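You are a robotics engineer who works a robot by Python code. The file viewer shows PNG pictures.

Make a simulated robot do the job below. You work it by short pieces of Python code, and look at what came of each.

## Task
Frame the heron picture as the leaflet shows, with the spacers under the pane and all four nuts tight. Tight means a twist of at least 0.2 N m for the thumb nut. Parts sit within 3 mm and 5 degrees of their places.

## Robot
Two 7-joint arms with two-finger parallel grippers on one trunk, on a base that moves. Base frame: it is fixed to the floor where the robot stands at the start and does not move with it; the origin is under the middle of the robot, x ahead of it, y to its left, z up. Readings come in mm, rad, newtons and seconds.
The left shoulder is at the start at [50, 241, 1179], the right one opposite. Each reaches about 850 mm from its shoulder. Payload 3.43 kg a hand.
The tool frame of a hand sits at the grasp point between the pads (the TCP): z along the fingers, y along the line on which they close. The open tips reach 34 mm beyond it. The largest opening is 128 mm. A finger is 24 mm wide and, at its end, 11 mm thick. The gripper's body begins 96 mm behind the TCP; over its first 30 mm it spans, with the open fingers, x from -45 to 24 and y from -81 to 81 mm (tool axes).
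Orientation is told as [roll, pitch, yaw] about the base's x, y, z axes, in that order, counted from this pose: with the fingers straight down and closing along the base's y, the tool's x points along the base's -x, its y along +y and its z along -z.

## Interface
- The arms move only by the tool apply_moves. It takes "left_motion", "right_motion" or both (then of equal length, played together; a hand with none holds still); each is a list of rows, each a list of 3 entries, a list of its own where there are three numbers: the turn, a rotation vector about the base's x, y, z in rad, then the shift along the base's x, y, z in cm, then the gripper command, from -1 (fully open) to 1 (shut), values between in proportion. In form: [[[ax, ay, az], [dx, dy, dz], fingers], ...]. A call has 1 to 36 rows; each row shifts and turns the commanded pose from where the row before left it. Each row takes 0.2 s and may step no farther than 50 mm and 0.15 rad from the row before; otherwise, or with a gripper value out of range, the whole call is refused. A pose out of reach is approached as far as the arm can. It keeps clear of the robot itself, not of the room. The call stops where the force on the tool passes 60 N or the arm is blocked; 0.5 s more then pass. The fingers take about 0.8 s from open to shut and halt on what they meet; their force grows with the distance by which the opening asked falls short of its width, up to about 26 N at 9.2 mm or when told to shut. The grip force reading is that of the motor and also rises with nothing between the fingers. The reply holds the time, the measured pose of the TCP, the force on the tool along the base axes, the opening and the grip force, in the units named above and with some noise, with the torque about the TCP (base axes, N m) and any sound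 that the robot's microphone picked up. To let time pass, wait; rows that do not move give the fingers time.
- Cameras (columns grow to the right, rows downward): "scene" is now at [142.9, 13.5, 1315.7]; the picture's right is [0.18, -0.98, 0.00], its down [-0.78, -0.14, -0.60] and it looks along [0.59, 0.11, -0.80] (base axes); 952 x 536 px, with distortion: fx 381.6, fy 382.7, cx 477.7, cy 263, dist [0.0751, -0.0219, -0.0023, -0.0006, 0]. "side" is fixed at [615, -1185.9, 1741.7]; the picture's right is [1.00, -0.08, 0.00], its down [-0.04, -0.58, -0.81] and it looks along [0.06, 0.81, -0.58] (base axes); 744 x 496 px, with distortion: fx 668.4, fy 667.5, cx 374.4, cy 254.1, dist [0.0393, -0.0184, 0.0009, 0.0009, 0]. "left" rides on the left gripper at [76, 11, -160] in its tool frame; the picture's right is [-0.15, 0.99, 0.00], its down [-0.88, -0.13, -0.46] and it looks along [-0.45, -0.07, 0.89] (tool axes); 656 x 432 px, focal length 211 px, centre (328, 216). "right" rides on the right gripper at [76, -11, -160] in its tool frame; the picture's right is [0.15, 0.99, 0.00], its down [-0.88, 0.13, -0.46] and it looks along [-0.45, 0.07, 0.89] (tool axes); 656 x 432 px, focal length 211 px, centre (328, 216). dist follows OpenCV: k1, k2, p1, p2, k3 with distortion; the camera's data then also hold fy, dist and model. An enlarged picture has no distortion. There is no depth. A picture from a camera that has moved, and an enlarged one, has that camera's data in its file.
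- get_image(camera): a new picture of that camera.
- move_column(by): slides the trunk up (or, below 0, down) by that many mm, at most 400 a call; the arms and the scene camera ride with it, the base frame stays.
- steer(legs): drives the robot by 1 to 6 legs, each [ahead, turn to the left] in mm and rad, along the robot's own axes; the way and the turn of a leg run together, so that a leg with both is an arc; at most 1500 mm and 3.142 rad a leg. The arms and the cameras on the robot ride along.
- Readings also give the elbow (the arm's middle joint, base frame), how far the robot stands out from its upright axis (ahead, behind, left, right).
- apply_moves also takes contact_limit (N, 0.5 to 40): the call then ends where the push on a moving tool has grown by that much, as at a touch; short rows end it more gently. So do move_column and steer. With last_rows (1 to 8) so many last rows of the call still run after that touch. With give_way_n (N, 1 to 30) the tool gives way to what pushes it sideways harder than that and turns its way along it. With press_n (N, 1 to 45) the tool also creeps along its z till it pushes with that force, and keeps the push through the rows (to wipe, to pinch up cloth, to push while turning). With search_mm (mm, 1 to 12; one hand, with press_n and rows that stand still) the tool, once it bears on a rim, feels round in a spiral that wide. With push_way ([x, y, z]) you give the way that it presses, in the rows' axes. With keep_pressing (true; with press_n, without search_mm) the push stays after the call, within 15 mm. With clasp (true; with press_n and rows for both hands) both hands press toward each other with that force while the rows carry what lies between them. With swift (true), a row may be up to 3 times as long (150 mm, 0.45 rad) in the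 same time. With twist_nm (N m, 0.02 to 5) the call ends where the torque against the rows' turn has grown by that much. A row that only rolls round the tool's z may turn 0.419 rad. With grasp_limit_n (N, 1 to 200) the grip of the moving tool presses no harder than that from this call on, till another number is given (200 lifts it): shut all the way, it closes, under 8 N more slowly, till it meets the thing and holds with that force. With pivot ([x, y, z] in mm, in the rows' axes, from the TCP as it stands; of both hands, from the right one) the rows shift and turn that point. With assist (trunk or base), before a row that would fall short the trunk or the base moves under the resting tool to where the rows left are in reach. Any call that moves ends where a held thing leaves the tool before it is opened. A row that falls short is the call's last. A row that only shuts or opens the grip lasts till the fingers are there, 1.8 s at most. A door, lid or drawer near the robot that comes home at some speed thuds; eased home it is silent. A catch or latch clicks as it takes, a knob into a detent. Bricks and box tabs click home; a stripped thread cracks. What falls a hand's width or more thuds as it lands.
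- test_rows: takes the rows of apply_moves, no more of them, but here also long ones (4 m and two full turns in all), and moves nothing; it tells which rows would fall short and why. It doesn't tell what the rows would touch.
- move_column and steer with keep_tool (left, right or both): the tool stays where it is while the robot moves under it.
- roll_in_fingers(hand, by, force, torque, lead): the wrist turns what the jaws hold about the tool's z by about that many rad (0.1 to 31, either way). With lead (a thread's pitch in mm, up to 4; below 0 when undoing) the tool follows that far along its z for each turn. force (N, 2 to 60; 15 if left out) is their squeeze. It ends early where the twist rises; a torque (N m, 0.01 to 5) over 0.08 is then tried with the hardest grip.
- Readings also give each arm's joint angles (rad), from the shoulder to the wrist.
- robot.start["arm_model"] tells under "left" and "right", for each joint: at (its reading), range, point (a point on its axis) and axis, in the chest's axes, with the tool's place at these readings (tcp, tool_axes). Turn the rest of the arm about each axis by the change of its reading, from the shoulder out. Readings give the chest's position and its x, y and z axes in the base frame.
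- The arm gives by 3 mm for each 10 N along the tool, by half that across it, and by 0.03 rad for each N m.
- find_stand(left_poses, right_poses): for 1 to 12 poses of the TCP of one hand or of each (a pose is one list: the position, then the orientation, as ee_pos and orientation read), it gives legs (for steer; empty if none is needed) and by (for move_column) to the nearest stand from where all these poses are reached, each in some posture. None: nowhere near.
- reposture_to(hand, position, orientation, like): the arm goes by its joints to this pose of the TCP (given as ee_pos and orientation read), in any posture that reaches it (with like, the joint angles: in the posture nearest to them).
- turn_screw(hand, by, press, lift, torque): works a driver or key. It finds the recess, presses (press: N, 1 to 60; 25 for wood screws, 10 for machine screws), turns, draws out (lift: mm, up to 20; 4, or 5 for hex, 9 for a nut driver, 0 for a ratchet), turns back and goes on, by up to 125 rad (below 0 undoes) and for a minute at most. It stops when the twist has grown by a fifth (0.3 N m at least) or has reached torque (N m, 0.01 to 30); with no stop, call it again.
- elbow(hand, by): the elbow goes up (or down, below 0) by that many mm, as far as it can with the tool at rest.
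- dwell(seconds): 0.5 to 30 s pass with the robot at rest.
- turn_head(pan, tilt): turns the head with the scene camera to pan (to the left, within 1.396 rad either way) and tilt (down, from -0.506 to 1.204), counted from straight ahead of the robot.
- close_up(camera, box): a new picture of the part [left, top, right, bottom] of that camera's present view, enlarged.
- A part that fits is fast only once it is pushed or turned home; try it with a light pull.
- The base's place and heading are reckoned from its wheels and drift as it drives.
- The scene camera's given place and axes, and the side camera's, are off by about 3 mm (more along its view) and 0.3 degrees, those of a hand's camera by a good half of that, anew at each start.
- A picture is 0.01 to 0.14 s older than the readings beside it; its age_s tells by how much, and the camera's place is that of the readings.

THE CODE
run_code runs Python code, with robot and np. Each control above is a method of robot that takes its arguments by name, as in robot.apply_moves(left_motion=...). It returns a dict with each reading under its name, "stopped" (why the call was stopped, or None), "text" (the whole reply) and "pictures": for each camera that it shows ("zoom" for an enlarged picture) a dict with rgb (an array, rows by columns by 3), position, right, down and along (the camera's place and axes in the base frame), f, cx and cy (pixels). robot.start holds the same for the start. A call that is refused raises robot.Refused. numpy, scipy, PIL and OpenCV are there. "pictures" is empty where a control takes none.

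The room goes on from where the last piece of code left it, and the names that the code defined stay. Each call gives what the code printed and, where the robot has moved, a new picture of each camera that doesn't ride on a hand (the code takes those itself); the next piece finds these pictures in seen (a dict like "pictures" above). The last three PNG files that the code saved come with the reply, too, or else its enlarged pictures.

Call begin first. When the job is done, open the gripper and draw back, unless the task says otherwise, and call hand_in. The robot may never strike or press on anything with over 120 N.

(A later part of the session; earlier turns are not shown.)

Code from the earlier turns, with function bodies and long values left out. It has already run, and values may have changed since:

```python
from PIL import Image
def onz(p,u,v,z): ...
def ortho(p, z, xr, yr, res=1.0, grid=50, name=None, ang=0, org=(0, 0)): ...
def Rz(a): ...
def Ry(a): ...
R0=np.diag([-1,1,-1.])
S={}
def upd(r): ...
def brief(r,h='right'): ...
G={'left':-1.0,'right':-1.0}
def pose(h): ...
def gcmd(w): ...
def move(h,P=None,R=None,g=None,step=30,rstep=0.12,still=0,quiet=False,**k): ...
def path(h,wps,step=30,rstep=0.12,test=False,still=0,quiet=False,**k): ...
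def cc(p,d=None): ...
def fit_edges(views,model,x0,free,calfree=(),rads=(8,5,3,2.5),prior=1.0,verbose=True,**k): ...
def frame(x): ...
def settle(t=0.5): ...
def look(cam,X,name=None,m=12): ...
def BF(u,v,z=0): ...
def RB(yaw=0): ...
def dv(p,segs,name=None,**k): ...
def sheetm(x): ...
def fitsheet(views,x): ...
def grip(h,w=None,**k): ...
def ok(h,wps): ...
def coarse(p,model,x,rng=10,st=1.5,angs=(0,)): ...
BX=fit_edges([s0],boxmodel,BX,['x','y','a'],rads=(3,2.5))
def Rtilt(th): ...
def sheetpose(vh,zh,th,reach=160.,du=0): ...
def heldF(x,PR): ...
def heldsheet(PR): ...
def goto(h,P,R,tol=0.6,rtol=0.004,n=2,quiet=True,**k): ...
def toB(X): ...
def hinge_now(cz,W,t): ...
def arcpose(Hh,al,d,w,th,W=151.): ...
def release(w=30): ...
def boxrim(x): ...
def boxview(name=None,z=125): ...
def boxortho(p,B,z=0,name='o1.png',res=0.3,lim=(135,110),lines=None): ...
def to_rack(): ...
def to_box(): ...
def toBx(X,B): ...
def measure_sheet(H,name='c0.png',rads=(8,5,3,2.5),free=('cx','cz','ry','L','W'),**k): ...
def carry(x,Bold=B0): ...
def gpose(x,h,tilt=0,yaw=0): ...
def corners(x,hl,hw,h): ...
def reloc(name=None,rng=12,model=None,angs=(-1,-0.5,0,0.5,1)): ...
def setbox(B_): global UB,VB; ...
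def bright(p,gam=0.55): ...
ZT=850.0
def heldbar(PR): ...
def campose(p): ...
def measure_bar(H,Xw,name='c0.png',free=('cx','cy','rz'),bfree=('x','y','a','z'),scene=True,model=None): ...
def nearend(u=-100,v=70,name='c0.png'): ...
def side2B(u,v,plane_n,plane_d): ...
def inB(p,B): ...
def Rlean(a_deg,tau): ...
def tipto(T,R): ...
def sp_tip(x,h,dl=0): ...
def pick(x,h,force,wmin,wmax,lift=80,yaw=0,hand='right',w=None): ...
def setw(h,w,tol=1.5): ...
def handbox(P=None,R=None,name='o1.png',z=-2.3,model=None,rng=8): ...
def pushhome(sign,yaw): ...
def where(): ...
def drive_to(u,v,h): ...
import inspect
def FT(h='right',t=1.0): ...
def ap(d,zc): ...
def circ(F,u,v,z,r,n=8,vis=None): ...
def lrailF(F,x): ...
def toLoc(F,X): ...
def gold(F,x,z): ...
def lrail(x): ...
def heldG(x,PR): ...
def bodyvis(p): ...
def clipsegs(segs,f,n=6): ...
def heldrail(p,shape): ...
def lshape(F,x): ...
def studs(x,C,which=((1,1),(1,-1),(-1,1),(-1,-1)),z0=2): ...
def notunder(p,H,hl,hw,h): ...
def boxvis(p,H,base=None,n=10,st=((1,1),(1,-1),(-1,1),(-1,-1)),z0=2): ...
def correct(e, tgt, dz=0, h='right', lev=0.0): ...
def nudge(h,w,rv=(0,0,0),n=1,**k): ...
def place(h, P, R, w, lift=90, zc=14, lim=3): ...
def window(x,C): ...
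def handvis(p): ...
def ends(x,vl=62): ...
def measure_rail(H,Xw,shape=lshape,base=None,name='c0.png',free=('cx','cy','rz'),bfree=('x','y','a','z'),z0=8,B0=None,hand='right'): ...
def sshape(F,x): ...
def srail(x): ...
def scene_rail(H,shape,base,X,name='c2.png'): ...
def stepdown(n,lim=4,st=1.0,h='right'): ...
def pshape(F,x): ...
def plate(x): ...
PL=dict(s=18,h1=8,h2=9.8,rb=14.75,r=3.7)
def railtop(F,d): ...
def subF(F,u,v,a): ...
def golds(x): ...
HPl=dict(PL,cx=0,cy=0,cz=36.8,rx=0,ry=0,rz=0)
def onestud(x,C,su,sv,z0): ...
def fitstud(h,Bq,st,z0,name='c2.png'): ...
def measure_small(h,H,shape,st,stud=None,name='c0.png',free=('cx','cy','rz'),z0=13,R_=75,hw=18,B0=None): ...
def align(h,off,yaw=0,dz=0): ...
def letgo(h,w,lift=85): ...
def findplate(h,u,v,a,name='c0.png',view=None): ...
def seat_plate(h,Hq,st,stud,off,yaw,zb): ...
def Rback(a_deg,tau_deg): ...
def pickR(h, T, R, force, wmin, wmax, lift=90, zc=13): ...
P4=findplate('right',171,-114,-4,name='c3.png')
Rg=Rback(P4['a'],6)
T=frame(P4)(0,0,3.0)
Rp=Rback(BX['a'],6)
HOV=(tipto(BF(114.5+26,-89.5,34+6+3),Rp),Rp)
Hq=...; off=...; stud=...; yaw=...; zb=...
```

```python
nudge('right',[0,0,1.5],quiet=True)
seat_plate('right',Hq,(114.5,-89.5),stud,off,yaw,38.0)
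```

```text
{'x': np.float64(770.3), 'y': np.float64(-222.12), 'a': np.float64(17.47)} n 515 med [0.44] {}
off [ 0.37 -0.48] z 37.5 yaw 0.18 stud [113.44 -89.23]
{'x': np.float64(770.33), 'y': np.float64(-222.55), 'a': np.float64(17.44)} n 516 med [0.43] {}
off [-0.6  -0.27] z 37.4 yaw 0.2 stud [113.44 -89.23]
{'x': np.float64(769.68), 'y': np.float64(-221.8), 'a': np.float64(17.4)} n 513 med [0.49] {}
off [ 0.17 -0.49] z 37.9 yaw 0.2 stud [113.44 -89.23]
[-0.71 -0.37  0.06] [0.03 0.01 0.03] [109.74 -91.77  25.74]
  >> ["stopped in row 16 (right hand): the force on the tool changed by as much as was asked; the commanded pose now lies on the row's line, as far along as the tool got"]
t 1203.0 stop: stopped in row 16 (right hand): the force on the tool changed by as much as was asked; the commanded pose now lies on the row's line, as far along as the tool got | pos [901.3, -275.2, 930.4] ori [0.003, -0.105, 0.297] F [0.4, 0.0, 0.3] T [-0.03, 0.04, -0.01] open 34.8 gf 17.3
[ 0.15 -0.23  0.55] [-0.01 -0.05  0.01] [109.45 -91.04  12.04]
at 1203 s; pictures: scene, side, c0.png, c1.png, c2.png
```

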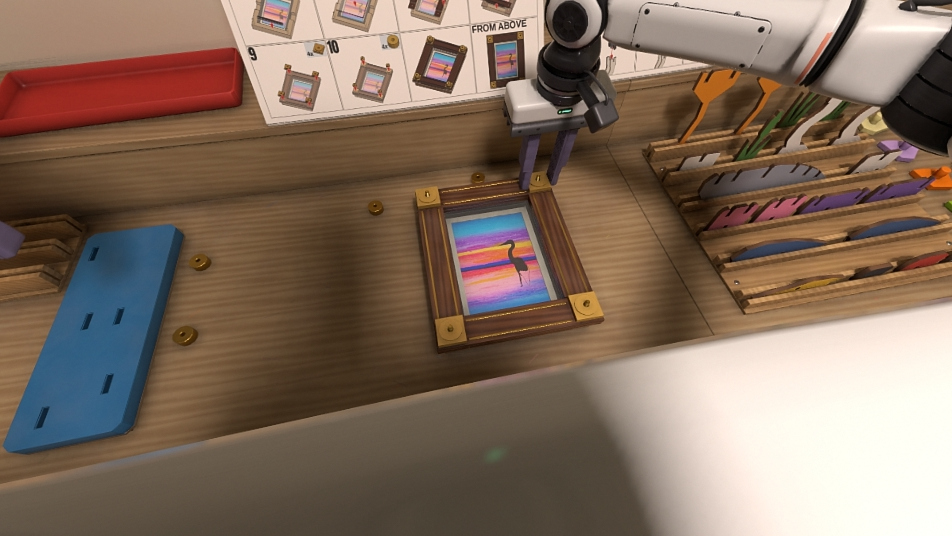

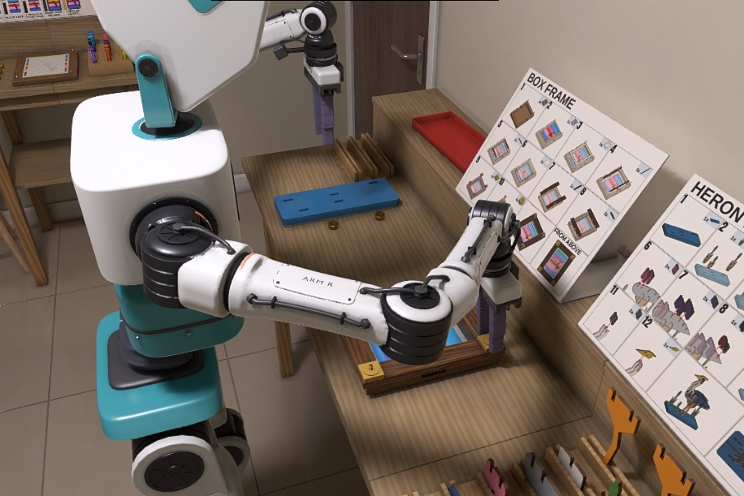

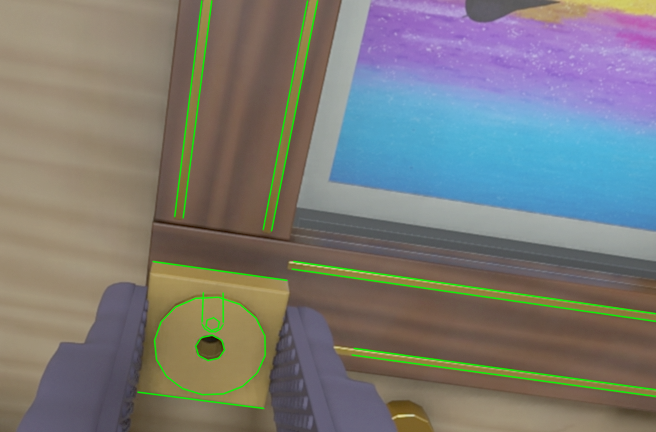

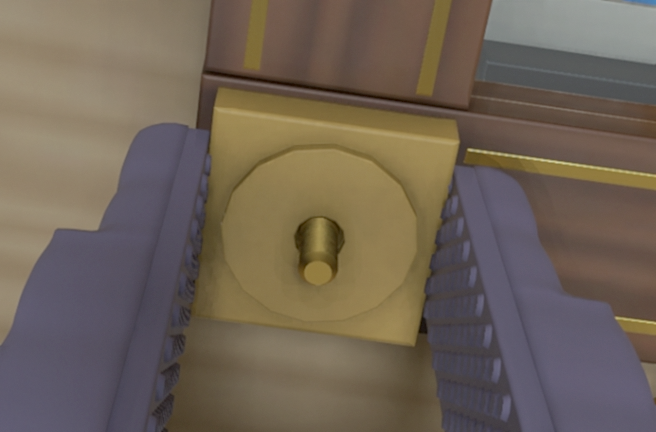

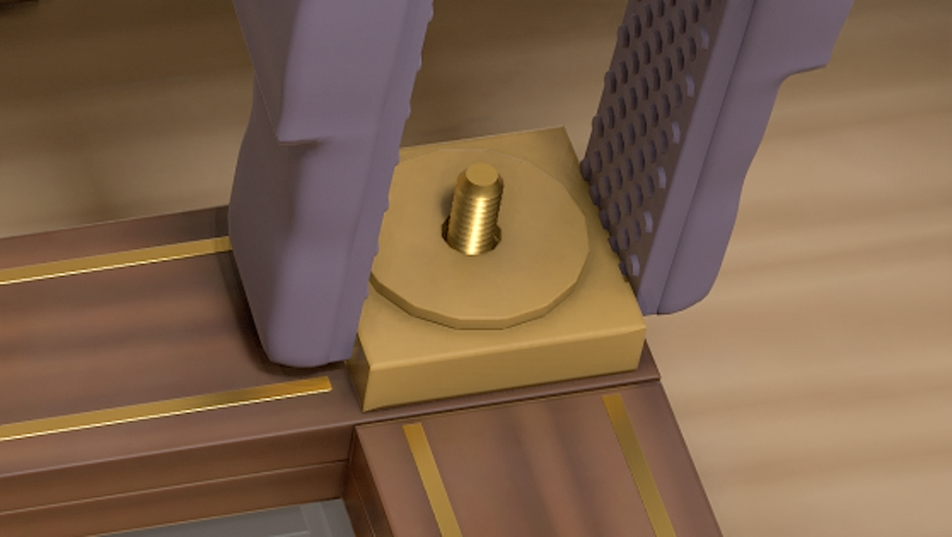

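```python
if letgo('right',46):
    Rv=Rback(BX['a'],8)
    wps=[(tipto(BF(150,-30,85),Rv),Rv),(tipto(BF(172,-5,60),Rv),Rv)]
    if ok('right',wps):
        path('right',wps,step=20,quiet=True); setw('right',42); settle()
        pn=bright(look('right',np.array([BF(177+a,-5+b,-20) for a in(-25,25) for b in(-25,25)]),m=1),0.7); Image.fromarray(pn['rgb']).save('c1.png')
        zs=bright(look('side',np.array([BF(177+a,-5+b,-20) for a in(-25,25) for b in(-25,25)]),m=4),0.7); Image.fromarray(zs['rgb']).save('c0.png')
        sn=bright(look('scene',np.array([BF(-35+a,438+b,-20) for a in(-22,22) for b in(-22,22)]),m=1),0.7); Image.fromarray(sn['rgb']).save('c2.png')
```

```text
at 1212 s; pictures: scene, side, c1.png, c0.png, c2.png
```

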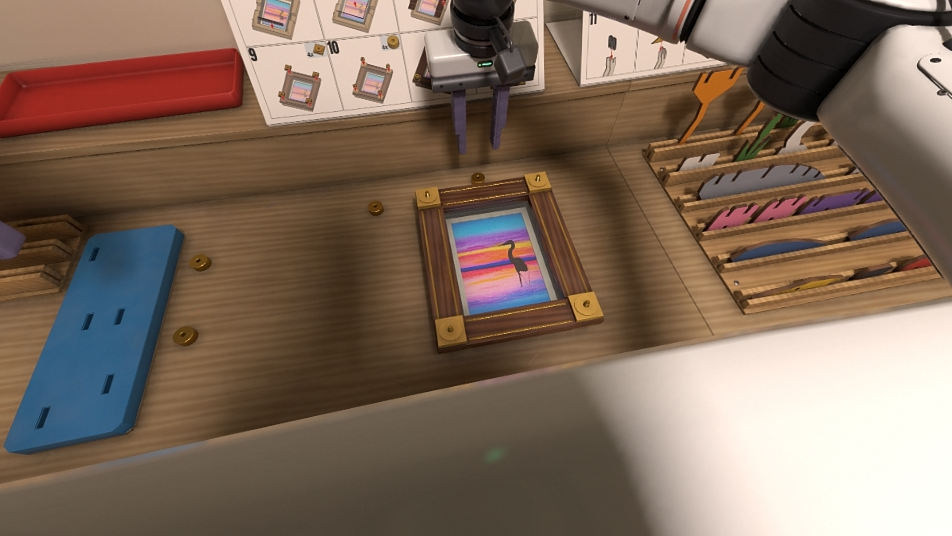

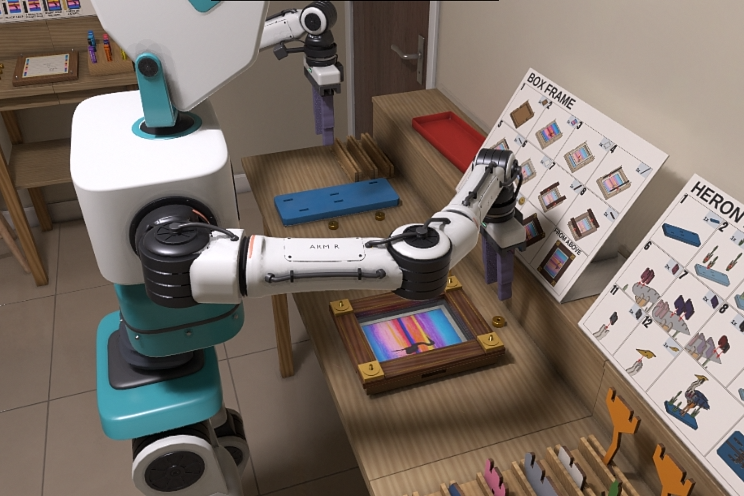

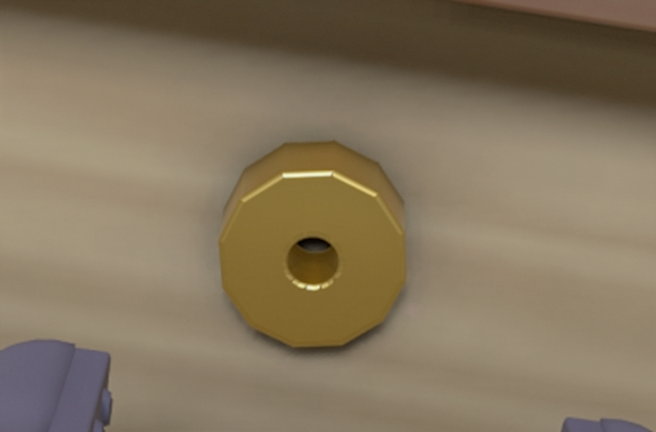

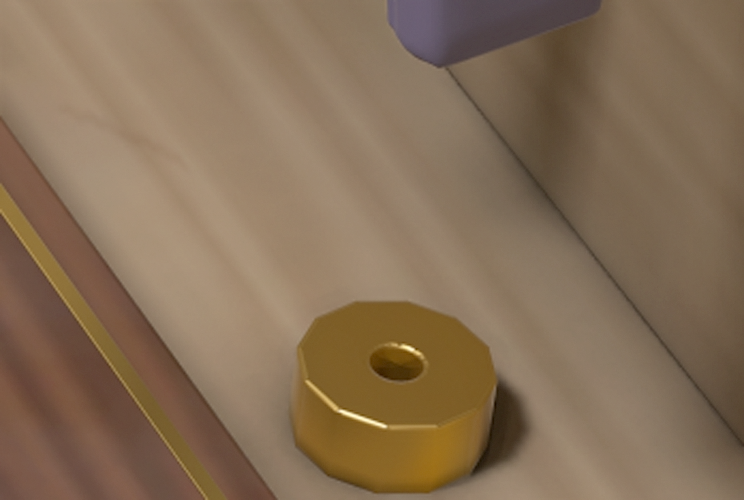

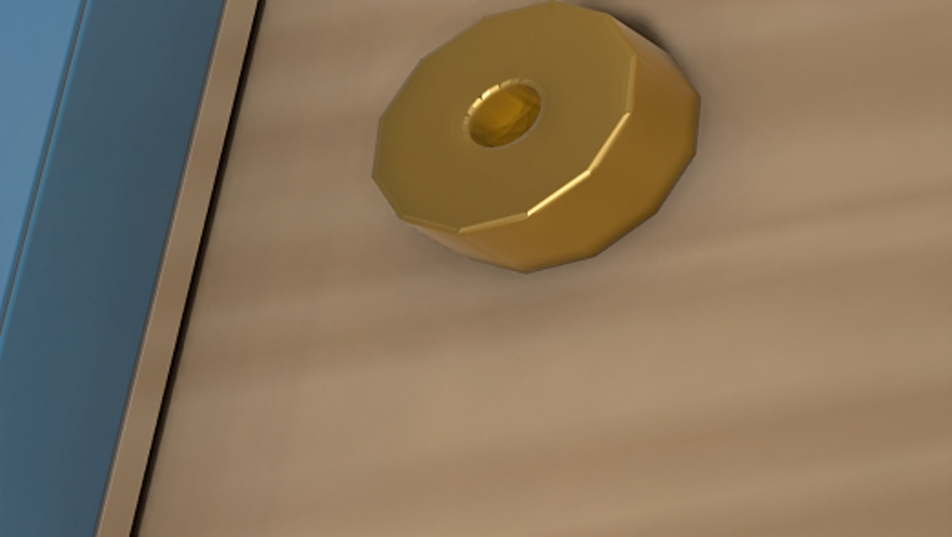

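```python
def nshape(F,x):
    n=12; Rr=x['s']/np.cos(np.pi/n); t=(np.arange(n+1)-0.5)*2*np.pi/n; s=[]; O=F(0,0,0); Rm=np.array([F(1,0,0)-O,F(0,1,0)-O,F(0,0,1)-O])
    for a,b in zip(t[:-1],t[1:]):
        m=(a+b)/2; front=lambda C,m=m:(Rm@(C-O))[:2]@[np.cos(m),np.sin(m)]>x['s']
        s.append((F(Rr*np.cos(a),Rr*np.sin(a),x['h2']),F(Rr*np.cos(b),Rr*np.sin(b),x['h2']),lambda C,f=front:not f(C)))
        s.append((F(Rr*np.cos(a),Rr*np.sin(a),0),F(Rr*np.cos(b),Rr*np.sin(b),0),front))
    return s+circ(F,0,0,x['h2'],x['r'],n=8)
def nut(x): return nshape(frame(x),x)
NT=dict(s=12,h2=12,r=3.3)
A=onz(cc(pn),313,263,ZT+12); d=onz(cc(pn),332,174,ZT+12)-onz(cc(pn),284,175,ZT+12); print(toB(A),np.linalg.norm(d))
N1=dict(NT,x=A[0],y=A[1],z=ZT,a=np.degrees(np.arctan2(d[1],d[0]))-90); pn['nomask']=1
N1=fit_edges([pn],nut,N1,['x','y','a'],rads=(8,5,3),thr=1.0,sp=3)
N1=fit_edges([pn],nut,N1,['x','y','a','s','h2','r'],rads=(4,3,2.5),thr=1.0,sp=3); dv(pn,nut(N1),'c0.png',scale=1)
A=onz(cc(sn),503,113,ZT+12); N4=dict(N1,x=A[0],y=A[1]); N4=coarse(sn,nut,N4,rng=1.5,st=0.5,angs=np.arange(-15,15,3))
N4=fit_edges([sn],nut,N4,['x','y','a'],rads=(10,8,5,3),thr=1.0,sp=3); N4=fit_edges([sn],nut,N4,['x','y','a','s','h2','r'],rads=(4,3,2.5),thr=1.0,sp=3); dv(sn,nut(N4),'c1.png',scale=1)
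print(toB(frame(N1)(0,0,0)),N1['a']-BX['a'],toB(frame(N4)(0,0,0)),N4['a']-BX['a'])
```

```text
[180.36  -4.17 -16.4 ] 6.048226446424598
{'x': np.float64(943.0), 'y': np.float64(-171.39), 'a': np.float64(28.83)} n 186 med [0.33] {}
{'x': np.float64(943.55), 'y': np.float64(-171.18), 'a': np.float64(28.76), 's': np.float64(12.03), 'h2': np.float64(10.71), 'r': np.float64(3.38)} n 230 med [0.17] {}
{'x': np.float64(609.54), 'y': np.float64(186.59), 'a': np.float64(22.35)} n 301 med [0.38] {}
{'x': np.float64(609.52), 'y': np.float64(186.54), 'a': np.float64(22.42), 's': np.float64(12.02), 'h2': np.float64(10.86), 'r': np.float64(3.35)} n 299 med [0.1] {}
[180.68  -4.26 -28.4 ] 11.484907788620806 [-32.08 436.5  -28.4 ] 5.1474683630991045
at 1212 s; pictures: c0.png, c1.png
```

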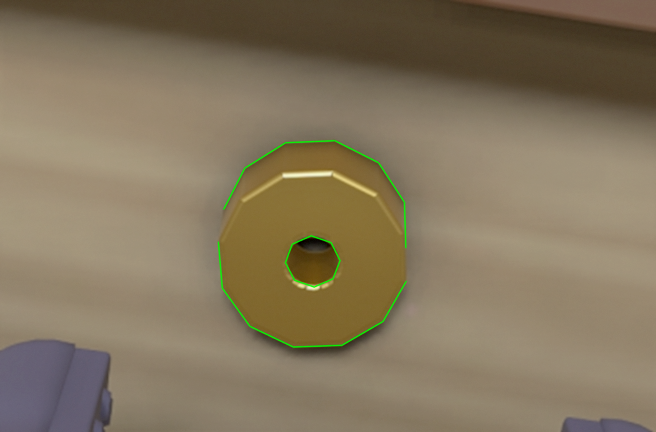

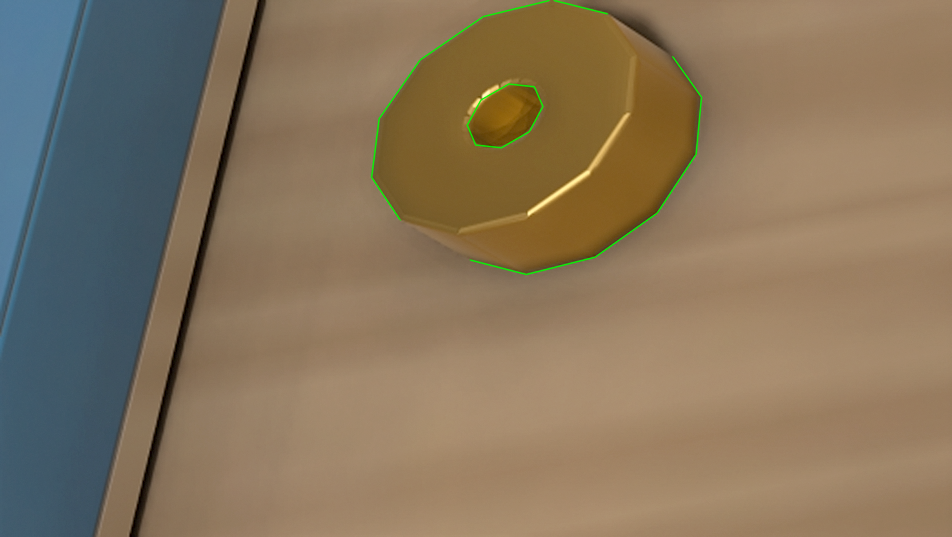

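```python
NT=dict(s=12.02,h2=11.0,r=3.35)
Rg=Rback(BX['a']+5,10); T=frame(N1)(0,0,3.8); Ts=BF(40,-190,ZT-BX['z']+3.8)
if ok('right',[(tipto(T+[0,0,60],Rg),Rg),(tipto(T,Rg),Rg),(tipto(T+[0,0,90],Rg),Rg),(tipto(Ts+[0,0,90],Rg),Rg),(tipto(Ts,Rg),Rg)]):
    goto('right',tipto(T+[0,0,70],Rg),Rg,n=0,step=10)
    good=pickR('right',T,Rg,14,21.5,25.5,lift=90); print(good)
    if good:
        goto('right',tipto(Ts+[0,0,90],Rg),Rg,n=0,step=15)
        if S['right_opening']>21: place('right',tipto(Ts,Rg),Rg,40,lift=60)
        goto('right',BF(48,-190,60),RB(np.radians(5)),n=0,step=10)
        pn=bright(look('right',np.array([BF(40+a,-190+b,-20) for a in(-25,25) for b in(-25,25)]),m=1),0.7); Image.fromarray(pn['rgb']).save('c1.png')
```

```text
tip above aim 0.7133947418905109 [-0.01, 0.02, -0.19]
grip 24.0 12.9 [-0.08, -0.13, 0.04]
lifted 24.0 [0.03, 0.09, -0.68]
True
  >> ["stopped in row 13 (right hand): the force on the tool changed by as much as was asked; the commanded pose now lies on the row's line, as far along as the tool got"]
t 1234.7 stop: stopped in row 13 (right hand): the force on the tool changed by as much as was asked; the commanded pose now lies on the row's line, as far along as the tool got | pos [859.2, -392.5, 888.2] ori [0.01, -0.18, 0.383] F [-0.1, 0.1, -0.5] T [0.0, -0.01, -0.02] open 24.0 gf 11.9
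tip h 4.2000000000000455 [0.33, 0.11, -0.43]
at 1241 s; pictures: scene, side, c1.png
```

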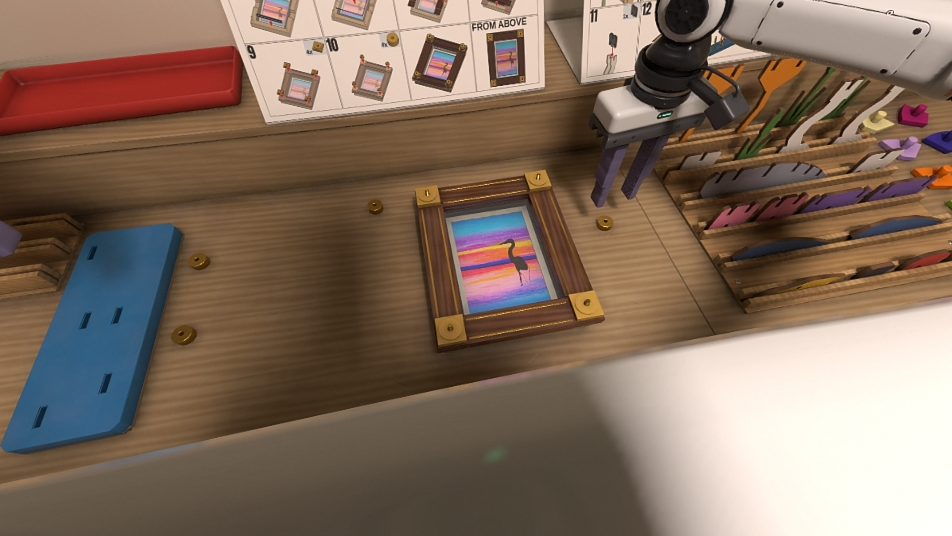

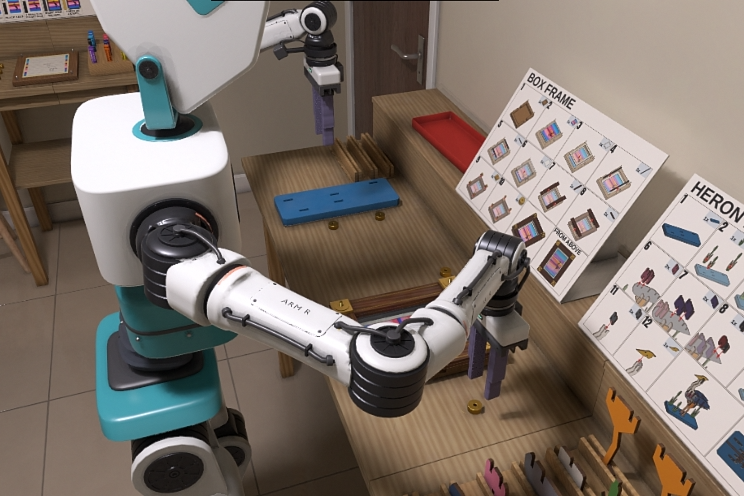

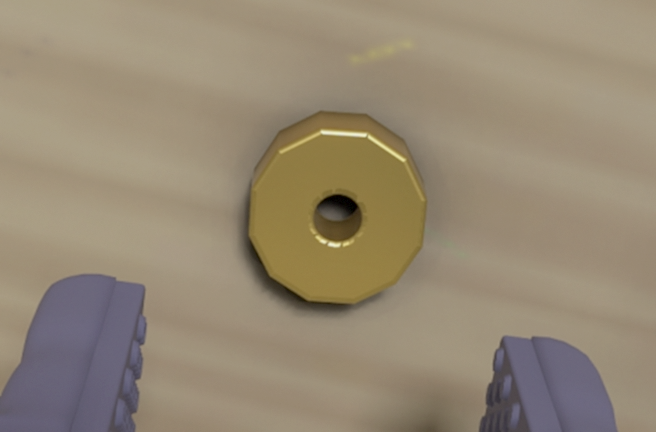

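```python
def findnut(h,u,v,a=0,name='c3.png',rng=6):
    X=BF(u,v,0); x=dict(NT,x=X[0],y=X[1],z=ZT,a=BX['a']+a)
    p=bright(look(h,np.array([frame(x)(a_,b_,8) for a_ in(-24,24) for b_ in(-24,24)]),m=1),0.7)
    x=coarse(p,nut,x,rng=rng,st=0.5,angs=np.arange(-15,15,5)); x=fit_edges([p],nut,x,['x','y','a'],rads=(6,4,3),thr=1.0,sp=3)
    dv(p,nut(x),name,scale=1); print(toB(frame(x)(0,0,0)),x['a']-BX['a']); return x
N1=findnut('right',40,-190,5)
st=(-114.5,-89.5); Rh=RB(np.pi/2)
HOV=(BF(*st,34+6+37)-Rh[:,0]*22,Rh); mid=[(BF(-60,-130,110),RB(0.8)),(HOV[0]+[0,0,20],Rh),HOV]
spin=[(BF(*st,66),RB(np.radians(y))) for y in(90,45,0,-45,-80)]
if ok('right',[gpose(N1,30),gpose(N1,2.5),gpose(N1,100)]+mid+spin):
    goto('right',*gpose(N1,30),n=0,step=15)
    good=pick(N1,2.5,20,21.5,25.5,lift=100); print(good)
    if good:
        path('right',mid,step=20,rstep=0.1,quiet=True); r=settle(); print(r['right_opening'],r['right_mean force'],toB(pose('right')[0]),r['right_joint angles'])
        HN=dict(NT,cx=0,cy=0.8,cz=38,rx=0,ry=0,rz=0)
        Hq,stud,off,yaw,zb=measure_small('right',HN,nshape,st,free=('cx','cy','rz','cz'),z0=23,hw=12)
```

```text
{'x': np.float64(861.44), 'y': np.float64(-389.05), 'a': np.float64(27.39)} n 245 med [0.25] {}
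[  37.58 -187.93  -28.4 ] 10.116538881085773
tip h 4.600000000000023
grip 22.6 17.6 [-0.05, -0.75, 0.39]
lifted 22.6 [0.1, 0.26, -0.68]
True
22.4 [0.22, 0.27, -0.13] [-113.86  -68.95   77.4 ] [1.456, 0.904, -1.555, 2.307, 1.47, -1.553, -0.175]
{'cx': np.float64(-0.68), 'cy': np.float64(0.98), 'rz': np.float64(8.33), 'cz': np.float64(38.84)} n 260 med [0.21] {}
{'x': np.float64(766.9), 'y': np.float64(-220.98), 'a': np.float64(17.03)} n 348 med [0.23] {}
off [ 1.83 22.18] z 38.3 yaw -7.91 stud [-113.13  -90.85]
at 1257 s; pictures: scene, side, c1.png, c2.png, c0.png
```

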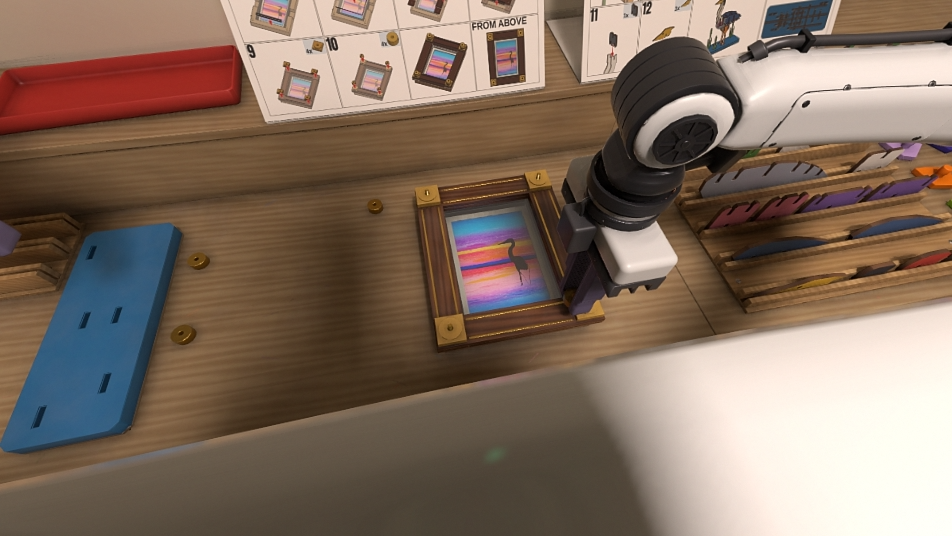

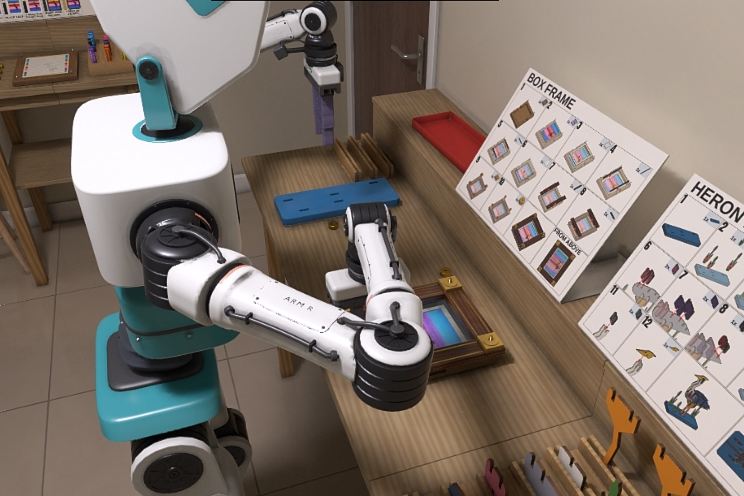

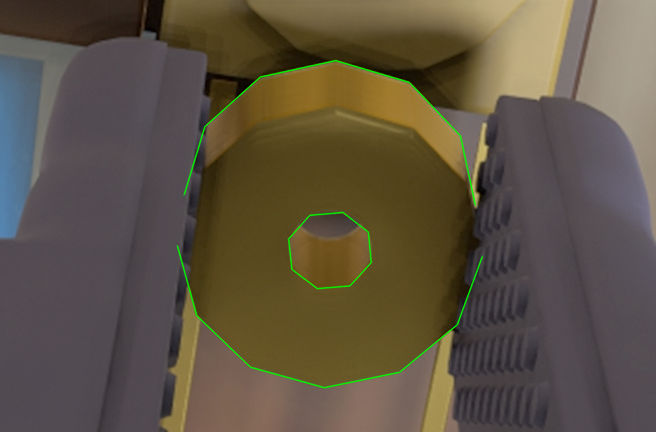

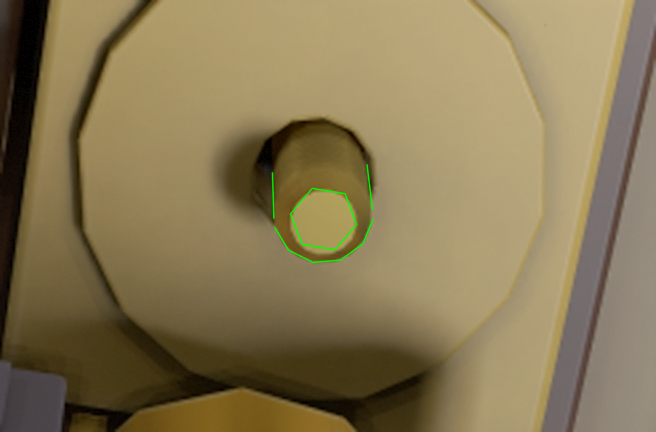

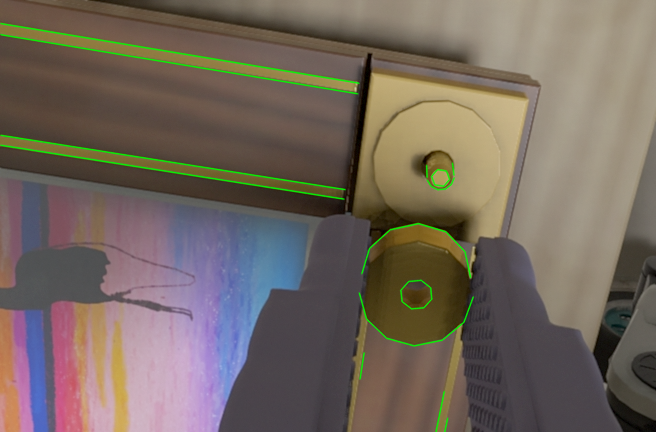

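```python
src=inspect.getsource(measure_small).replace("clipsegs(golds(b),vis,16)","clipsegs(golds(b)+window(b,C),vis,16)").replace("def measure_small","def measure_nut")
exec(src)
Hq,stud,off,yaw,zb=measure_nut('right',Hq,nshape,st,free=(),z0=23,hw=12)
align('right',off,0,dz=0)
for i in range(3):
    Hq,stud,off,yaw,zb=measure_nut('right',Hq,nshape,st,stud=stud,free=(),z0=23,hw=12)
    if np.linalg.norm(off)<0.5: break
    align('right',off)
print(*FT(t=0.5),toB(pose('right')[0])-[0,0,Hq['cz']],S['right_orientation'])
r=nudge('right',[0,0,-10],n=20,contact_limit=3); print(*FT(t=0.5),toB(pose('right')[0])-[0,0,Hq['cz']])
def nutviews(h,st):
    Pn,Rn=pose(h); zp=bright(look(h,np.array([Pn+Rn@[a,b,34] for a in(-22,26) for b in(-24,24)]),m=3),0.7); Image.fromarray(zp['rgb']).save('c1.png')
    zs=bright(look('scene',np.array([BF(st[0]+a,st[1]+b,z) for a in(-22,22) for b in(-22,22) for z in(12,46)]),m=1),0.7); Image.fromarray(zs['rgb']).save('c2.png')
    zd=bright(look('side',np.array([BF(st[0]+a,st[1]+b,z) for a in(-22,22) for b in(-22,22) for z in(12,46)]),m=1),0.7); Image.fromarray(zd['rgb']).save('c0.png')
    return zp,zs,zd
nutviews('right',st);
```

```text
{'x': np.float64(766.87), 'y': np.float64(-220.95), 'a': np.float64(17.06)} n 404 med [0.27] {}
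off [ 1.85 22.18] z 38.3 yaw -7.94 stud [-113.16  -90.83]
{'x': np.float64(766.88), 'y': np.float64(-220.9), 'a': np.float64(17.18)} n 395 med [0.4] {}
off [-0.01  0.28] z 38.8 yaw -8.17 stud [-113.16  -90.83]
[-0.24 -0.18 -0.22] [-0.    0.03  0.  ] [-115.96  -90.18   39.26] [0.002, -0.004, 1.874]
  >> ["stopped in row 20 (right hand): the force on the tool changed by as much as was asked; the commanded pose now lies on the row's line, as far along as the tool got"]
t 1264.0 stop: stopped in row 20 (right hand): the force on the tool changed by as much as was asked; the commanded pose now lies on the row's line, as far along as the tool got | pos [686.2, -342.7, 944.1] ori [0.002, -0.004, 1.874] F [-1.4, -0.5, -2.7] T [-0.04, 0.01, -0.03] open 22.4 gf 18.4
[-0.35  0.06 -2.49] [0.02 0.   0.03] [-116.    -91.64   26.86]
at 1265 s; pictures: scene, side, c1.png, c2.png, c0.png
```

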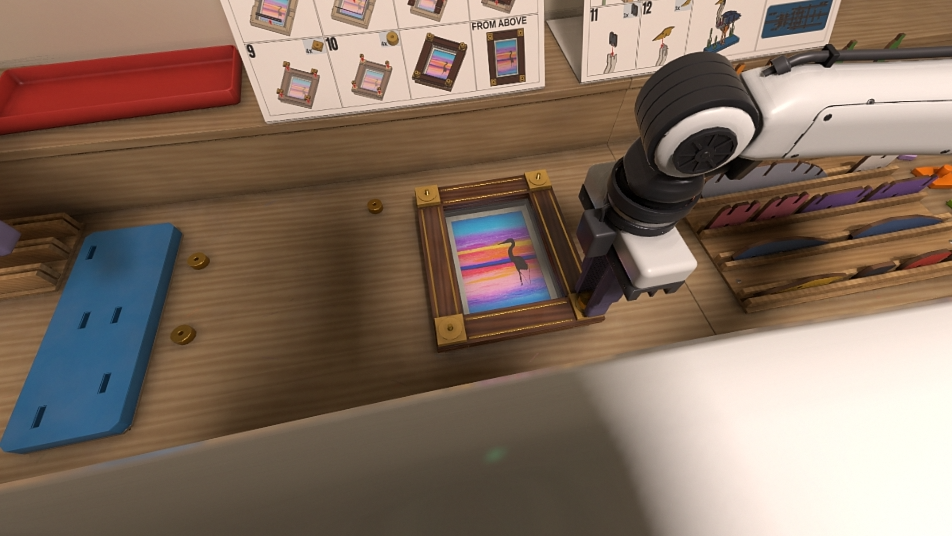

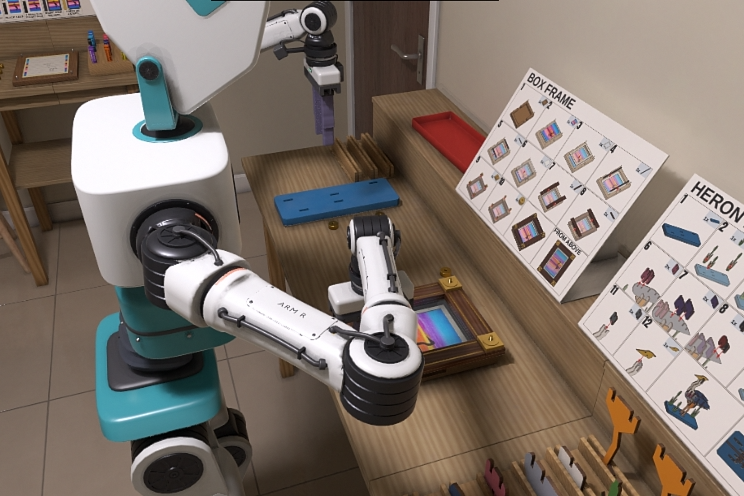

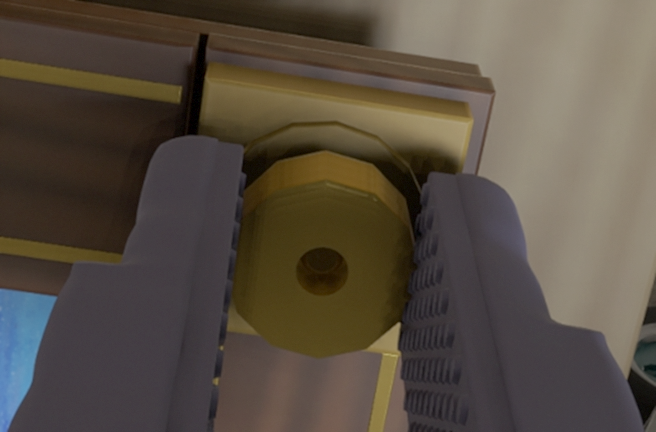

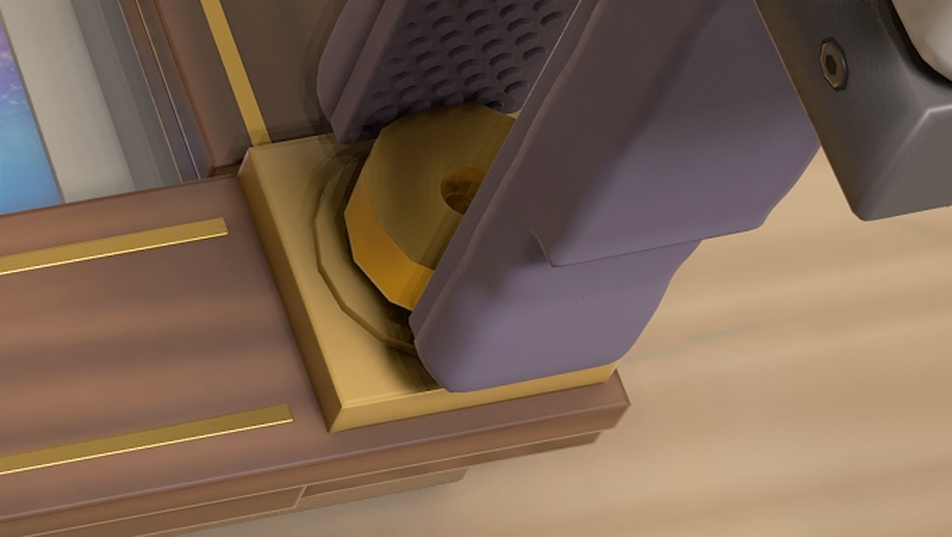

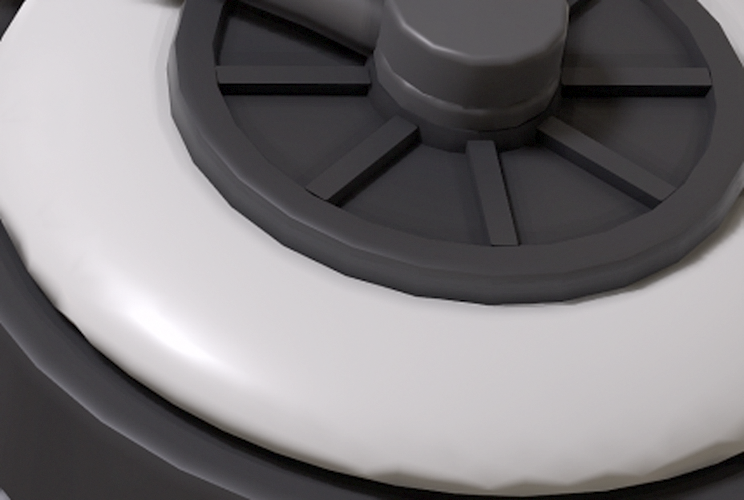

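```python
def roll(h,by,**k):
    r=upd(robot.roll_in_fingers(hand=h,by=by,**k))
    print([l for l in r['text'].split('\n') if not any(l.startswith(x) for x in ('time','left_','right_','trunk travel','robot x','stands out','chest ','head pan'))])
    brief(r,h); print(toB(pose(h)[0]),r[h+'_joint angles']); G[h]=gcmd(r[h+'_opening']); return r
r=roll('right',6.28,force=12,lead=1.0)
settle()
zp,zs,zd=nutviews('right',st)
```

```text
['fingers rolled: 6.283', 'strokes: 4']
t 1290.0 stop: None | pos [686.3, -341.2, 944.5] ori [0.003, -0.005, 1.873] F [0.9, -0.7, 0.2] T [-0.02, 0.05, 0.01] open 35.8 gf 0.0
[-115.46  -90.23   66.1 ] [1.196, 0.958, -1.311, 2.32, 1.386, -1.676, -0.253]
at 1291 s; pictures: scene, side, c1.png, c2.png, c0.png
```

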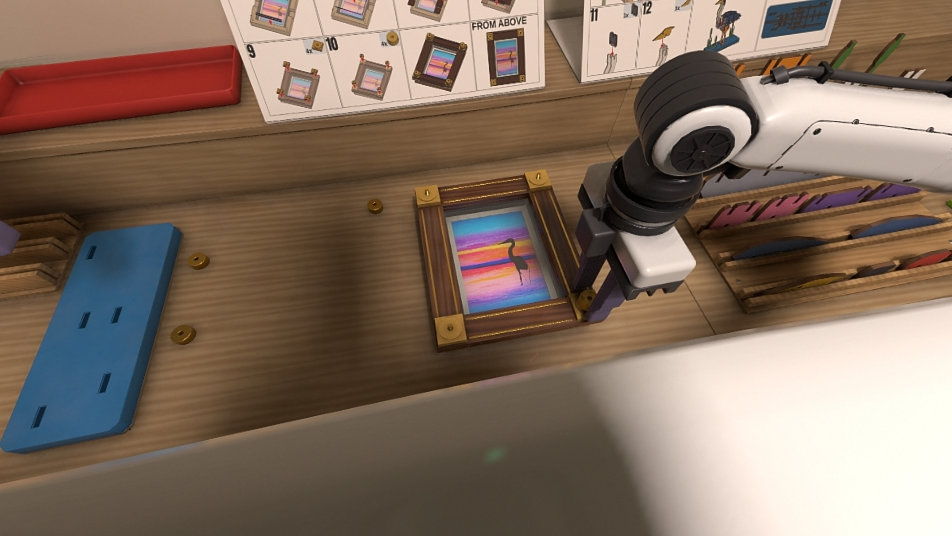

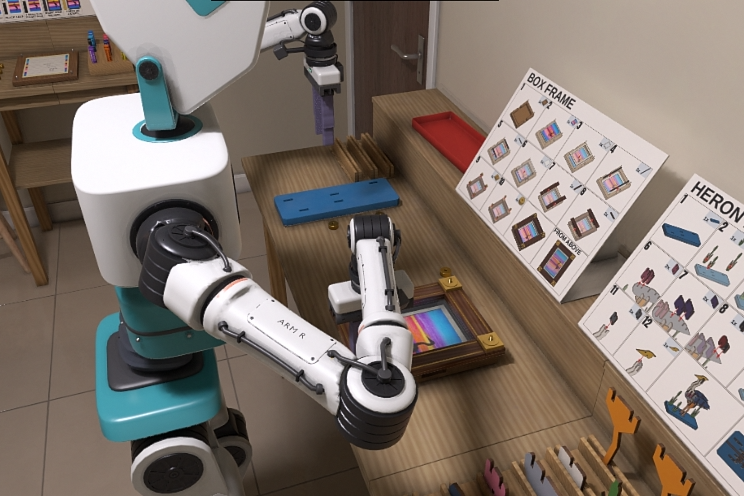

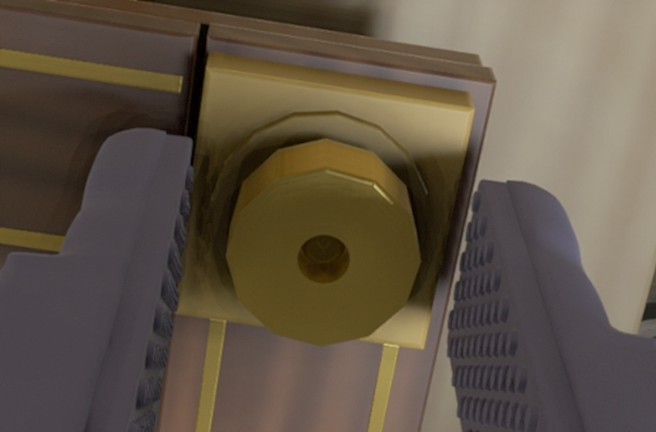

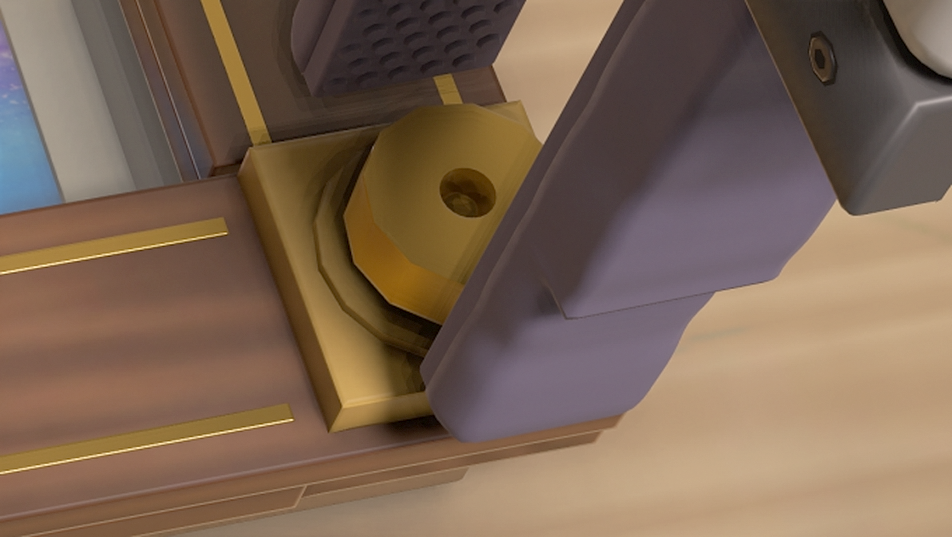

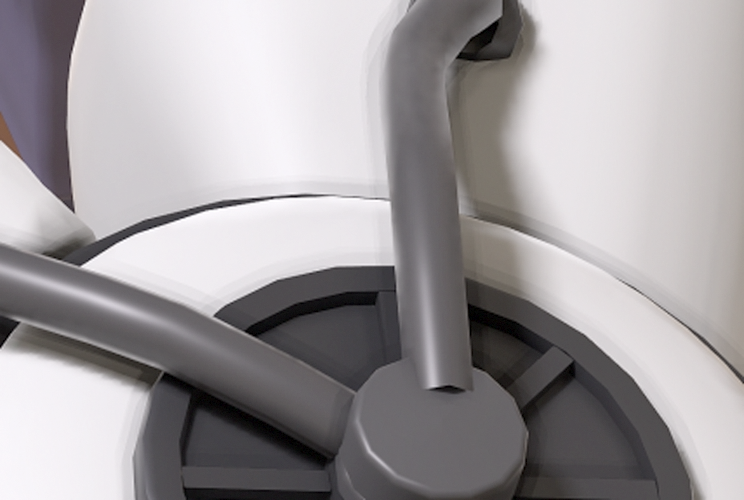

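```python
print(toB(S['right_elbow']))
def nutz(p,st,z0,name=None):
    # nut over its plate in one picture: fit the plate, then the nut's height on the same axis
    X=BF(*st,12); pl=dict(PL,x=X[0],y=X[1],z=X[2],a=BX['a']); return pl
r=grip('right',grasp_limit_n=20); print(*FT(t=0.5),toB(pose('right')[0]))
for dz in(0.7,0.7,0.7,-0.7,-0.7,-0.7,-0.7,-0.7):
    nudge('right',[0,0,dz],quiet=True); f,t_=FT(t=0.5); print(dz,f,t_,toB(pose('right')[0]))
    if abs(f[2])>9: break
zp2,zs2,zd2=nutviews('right',st)
```

```text
[-208.38 -375.3   275.1 ]
t 1291.7 stop: None | pos [686.3, -341.2, 944.5] ori [0.004, -0.002, 1.872] F [-0.5, 0.8, 0.1] T [-0.02, 0.01, 0.01] open 22.6 gf 17.3
[-0.39  0.04 -0.14] [-0.04 -0.02  0.01] [-115.46  -90.23   66.1 ]
0.7 [ 0.04  0.31 -2.51] [0.   0.   0.01] [-115.29  -90.39   66.2 ]
0.7 [ 2.    1.32 -4.12] [ 0.05 -0.03  0.  ] [-116.55  -89.37   68.1 ]
0.7 [ 1.54  1.28 -4.15] [ 0.03 -0.04 -0.02] [-116.67  -89.43   68.  ]
-0.7 [ 1.67  1.25 -4.03] [ 0.02 -0.03 -0.03] [-116.67  -89.43   68.  ]
-0.7 [ 2.06  1.82 -3.77] [ 0.03 -0.07 -0.05] [-116.67  -89.43   68.  ]
-0.7 [ 0.27  0.03 -1.93] [-0.02 -0.    0.  ] [-114.64  -89.96   66.3 ]
-0.7 [-0.68  0.39 -0.55] [-0.01 -0.02  0.  ] [-114.64  -89.96   66.3 ]
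-0.7 [-0.53 -0.09  2.71] [0.02 0.04 0.02] [-114.64  -89.96   66.3 ]
at 1300 s; pictures: scene, side, c1.png, c2.png, c0.png
```

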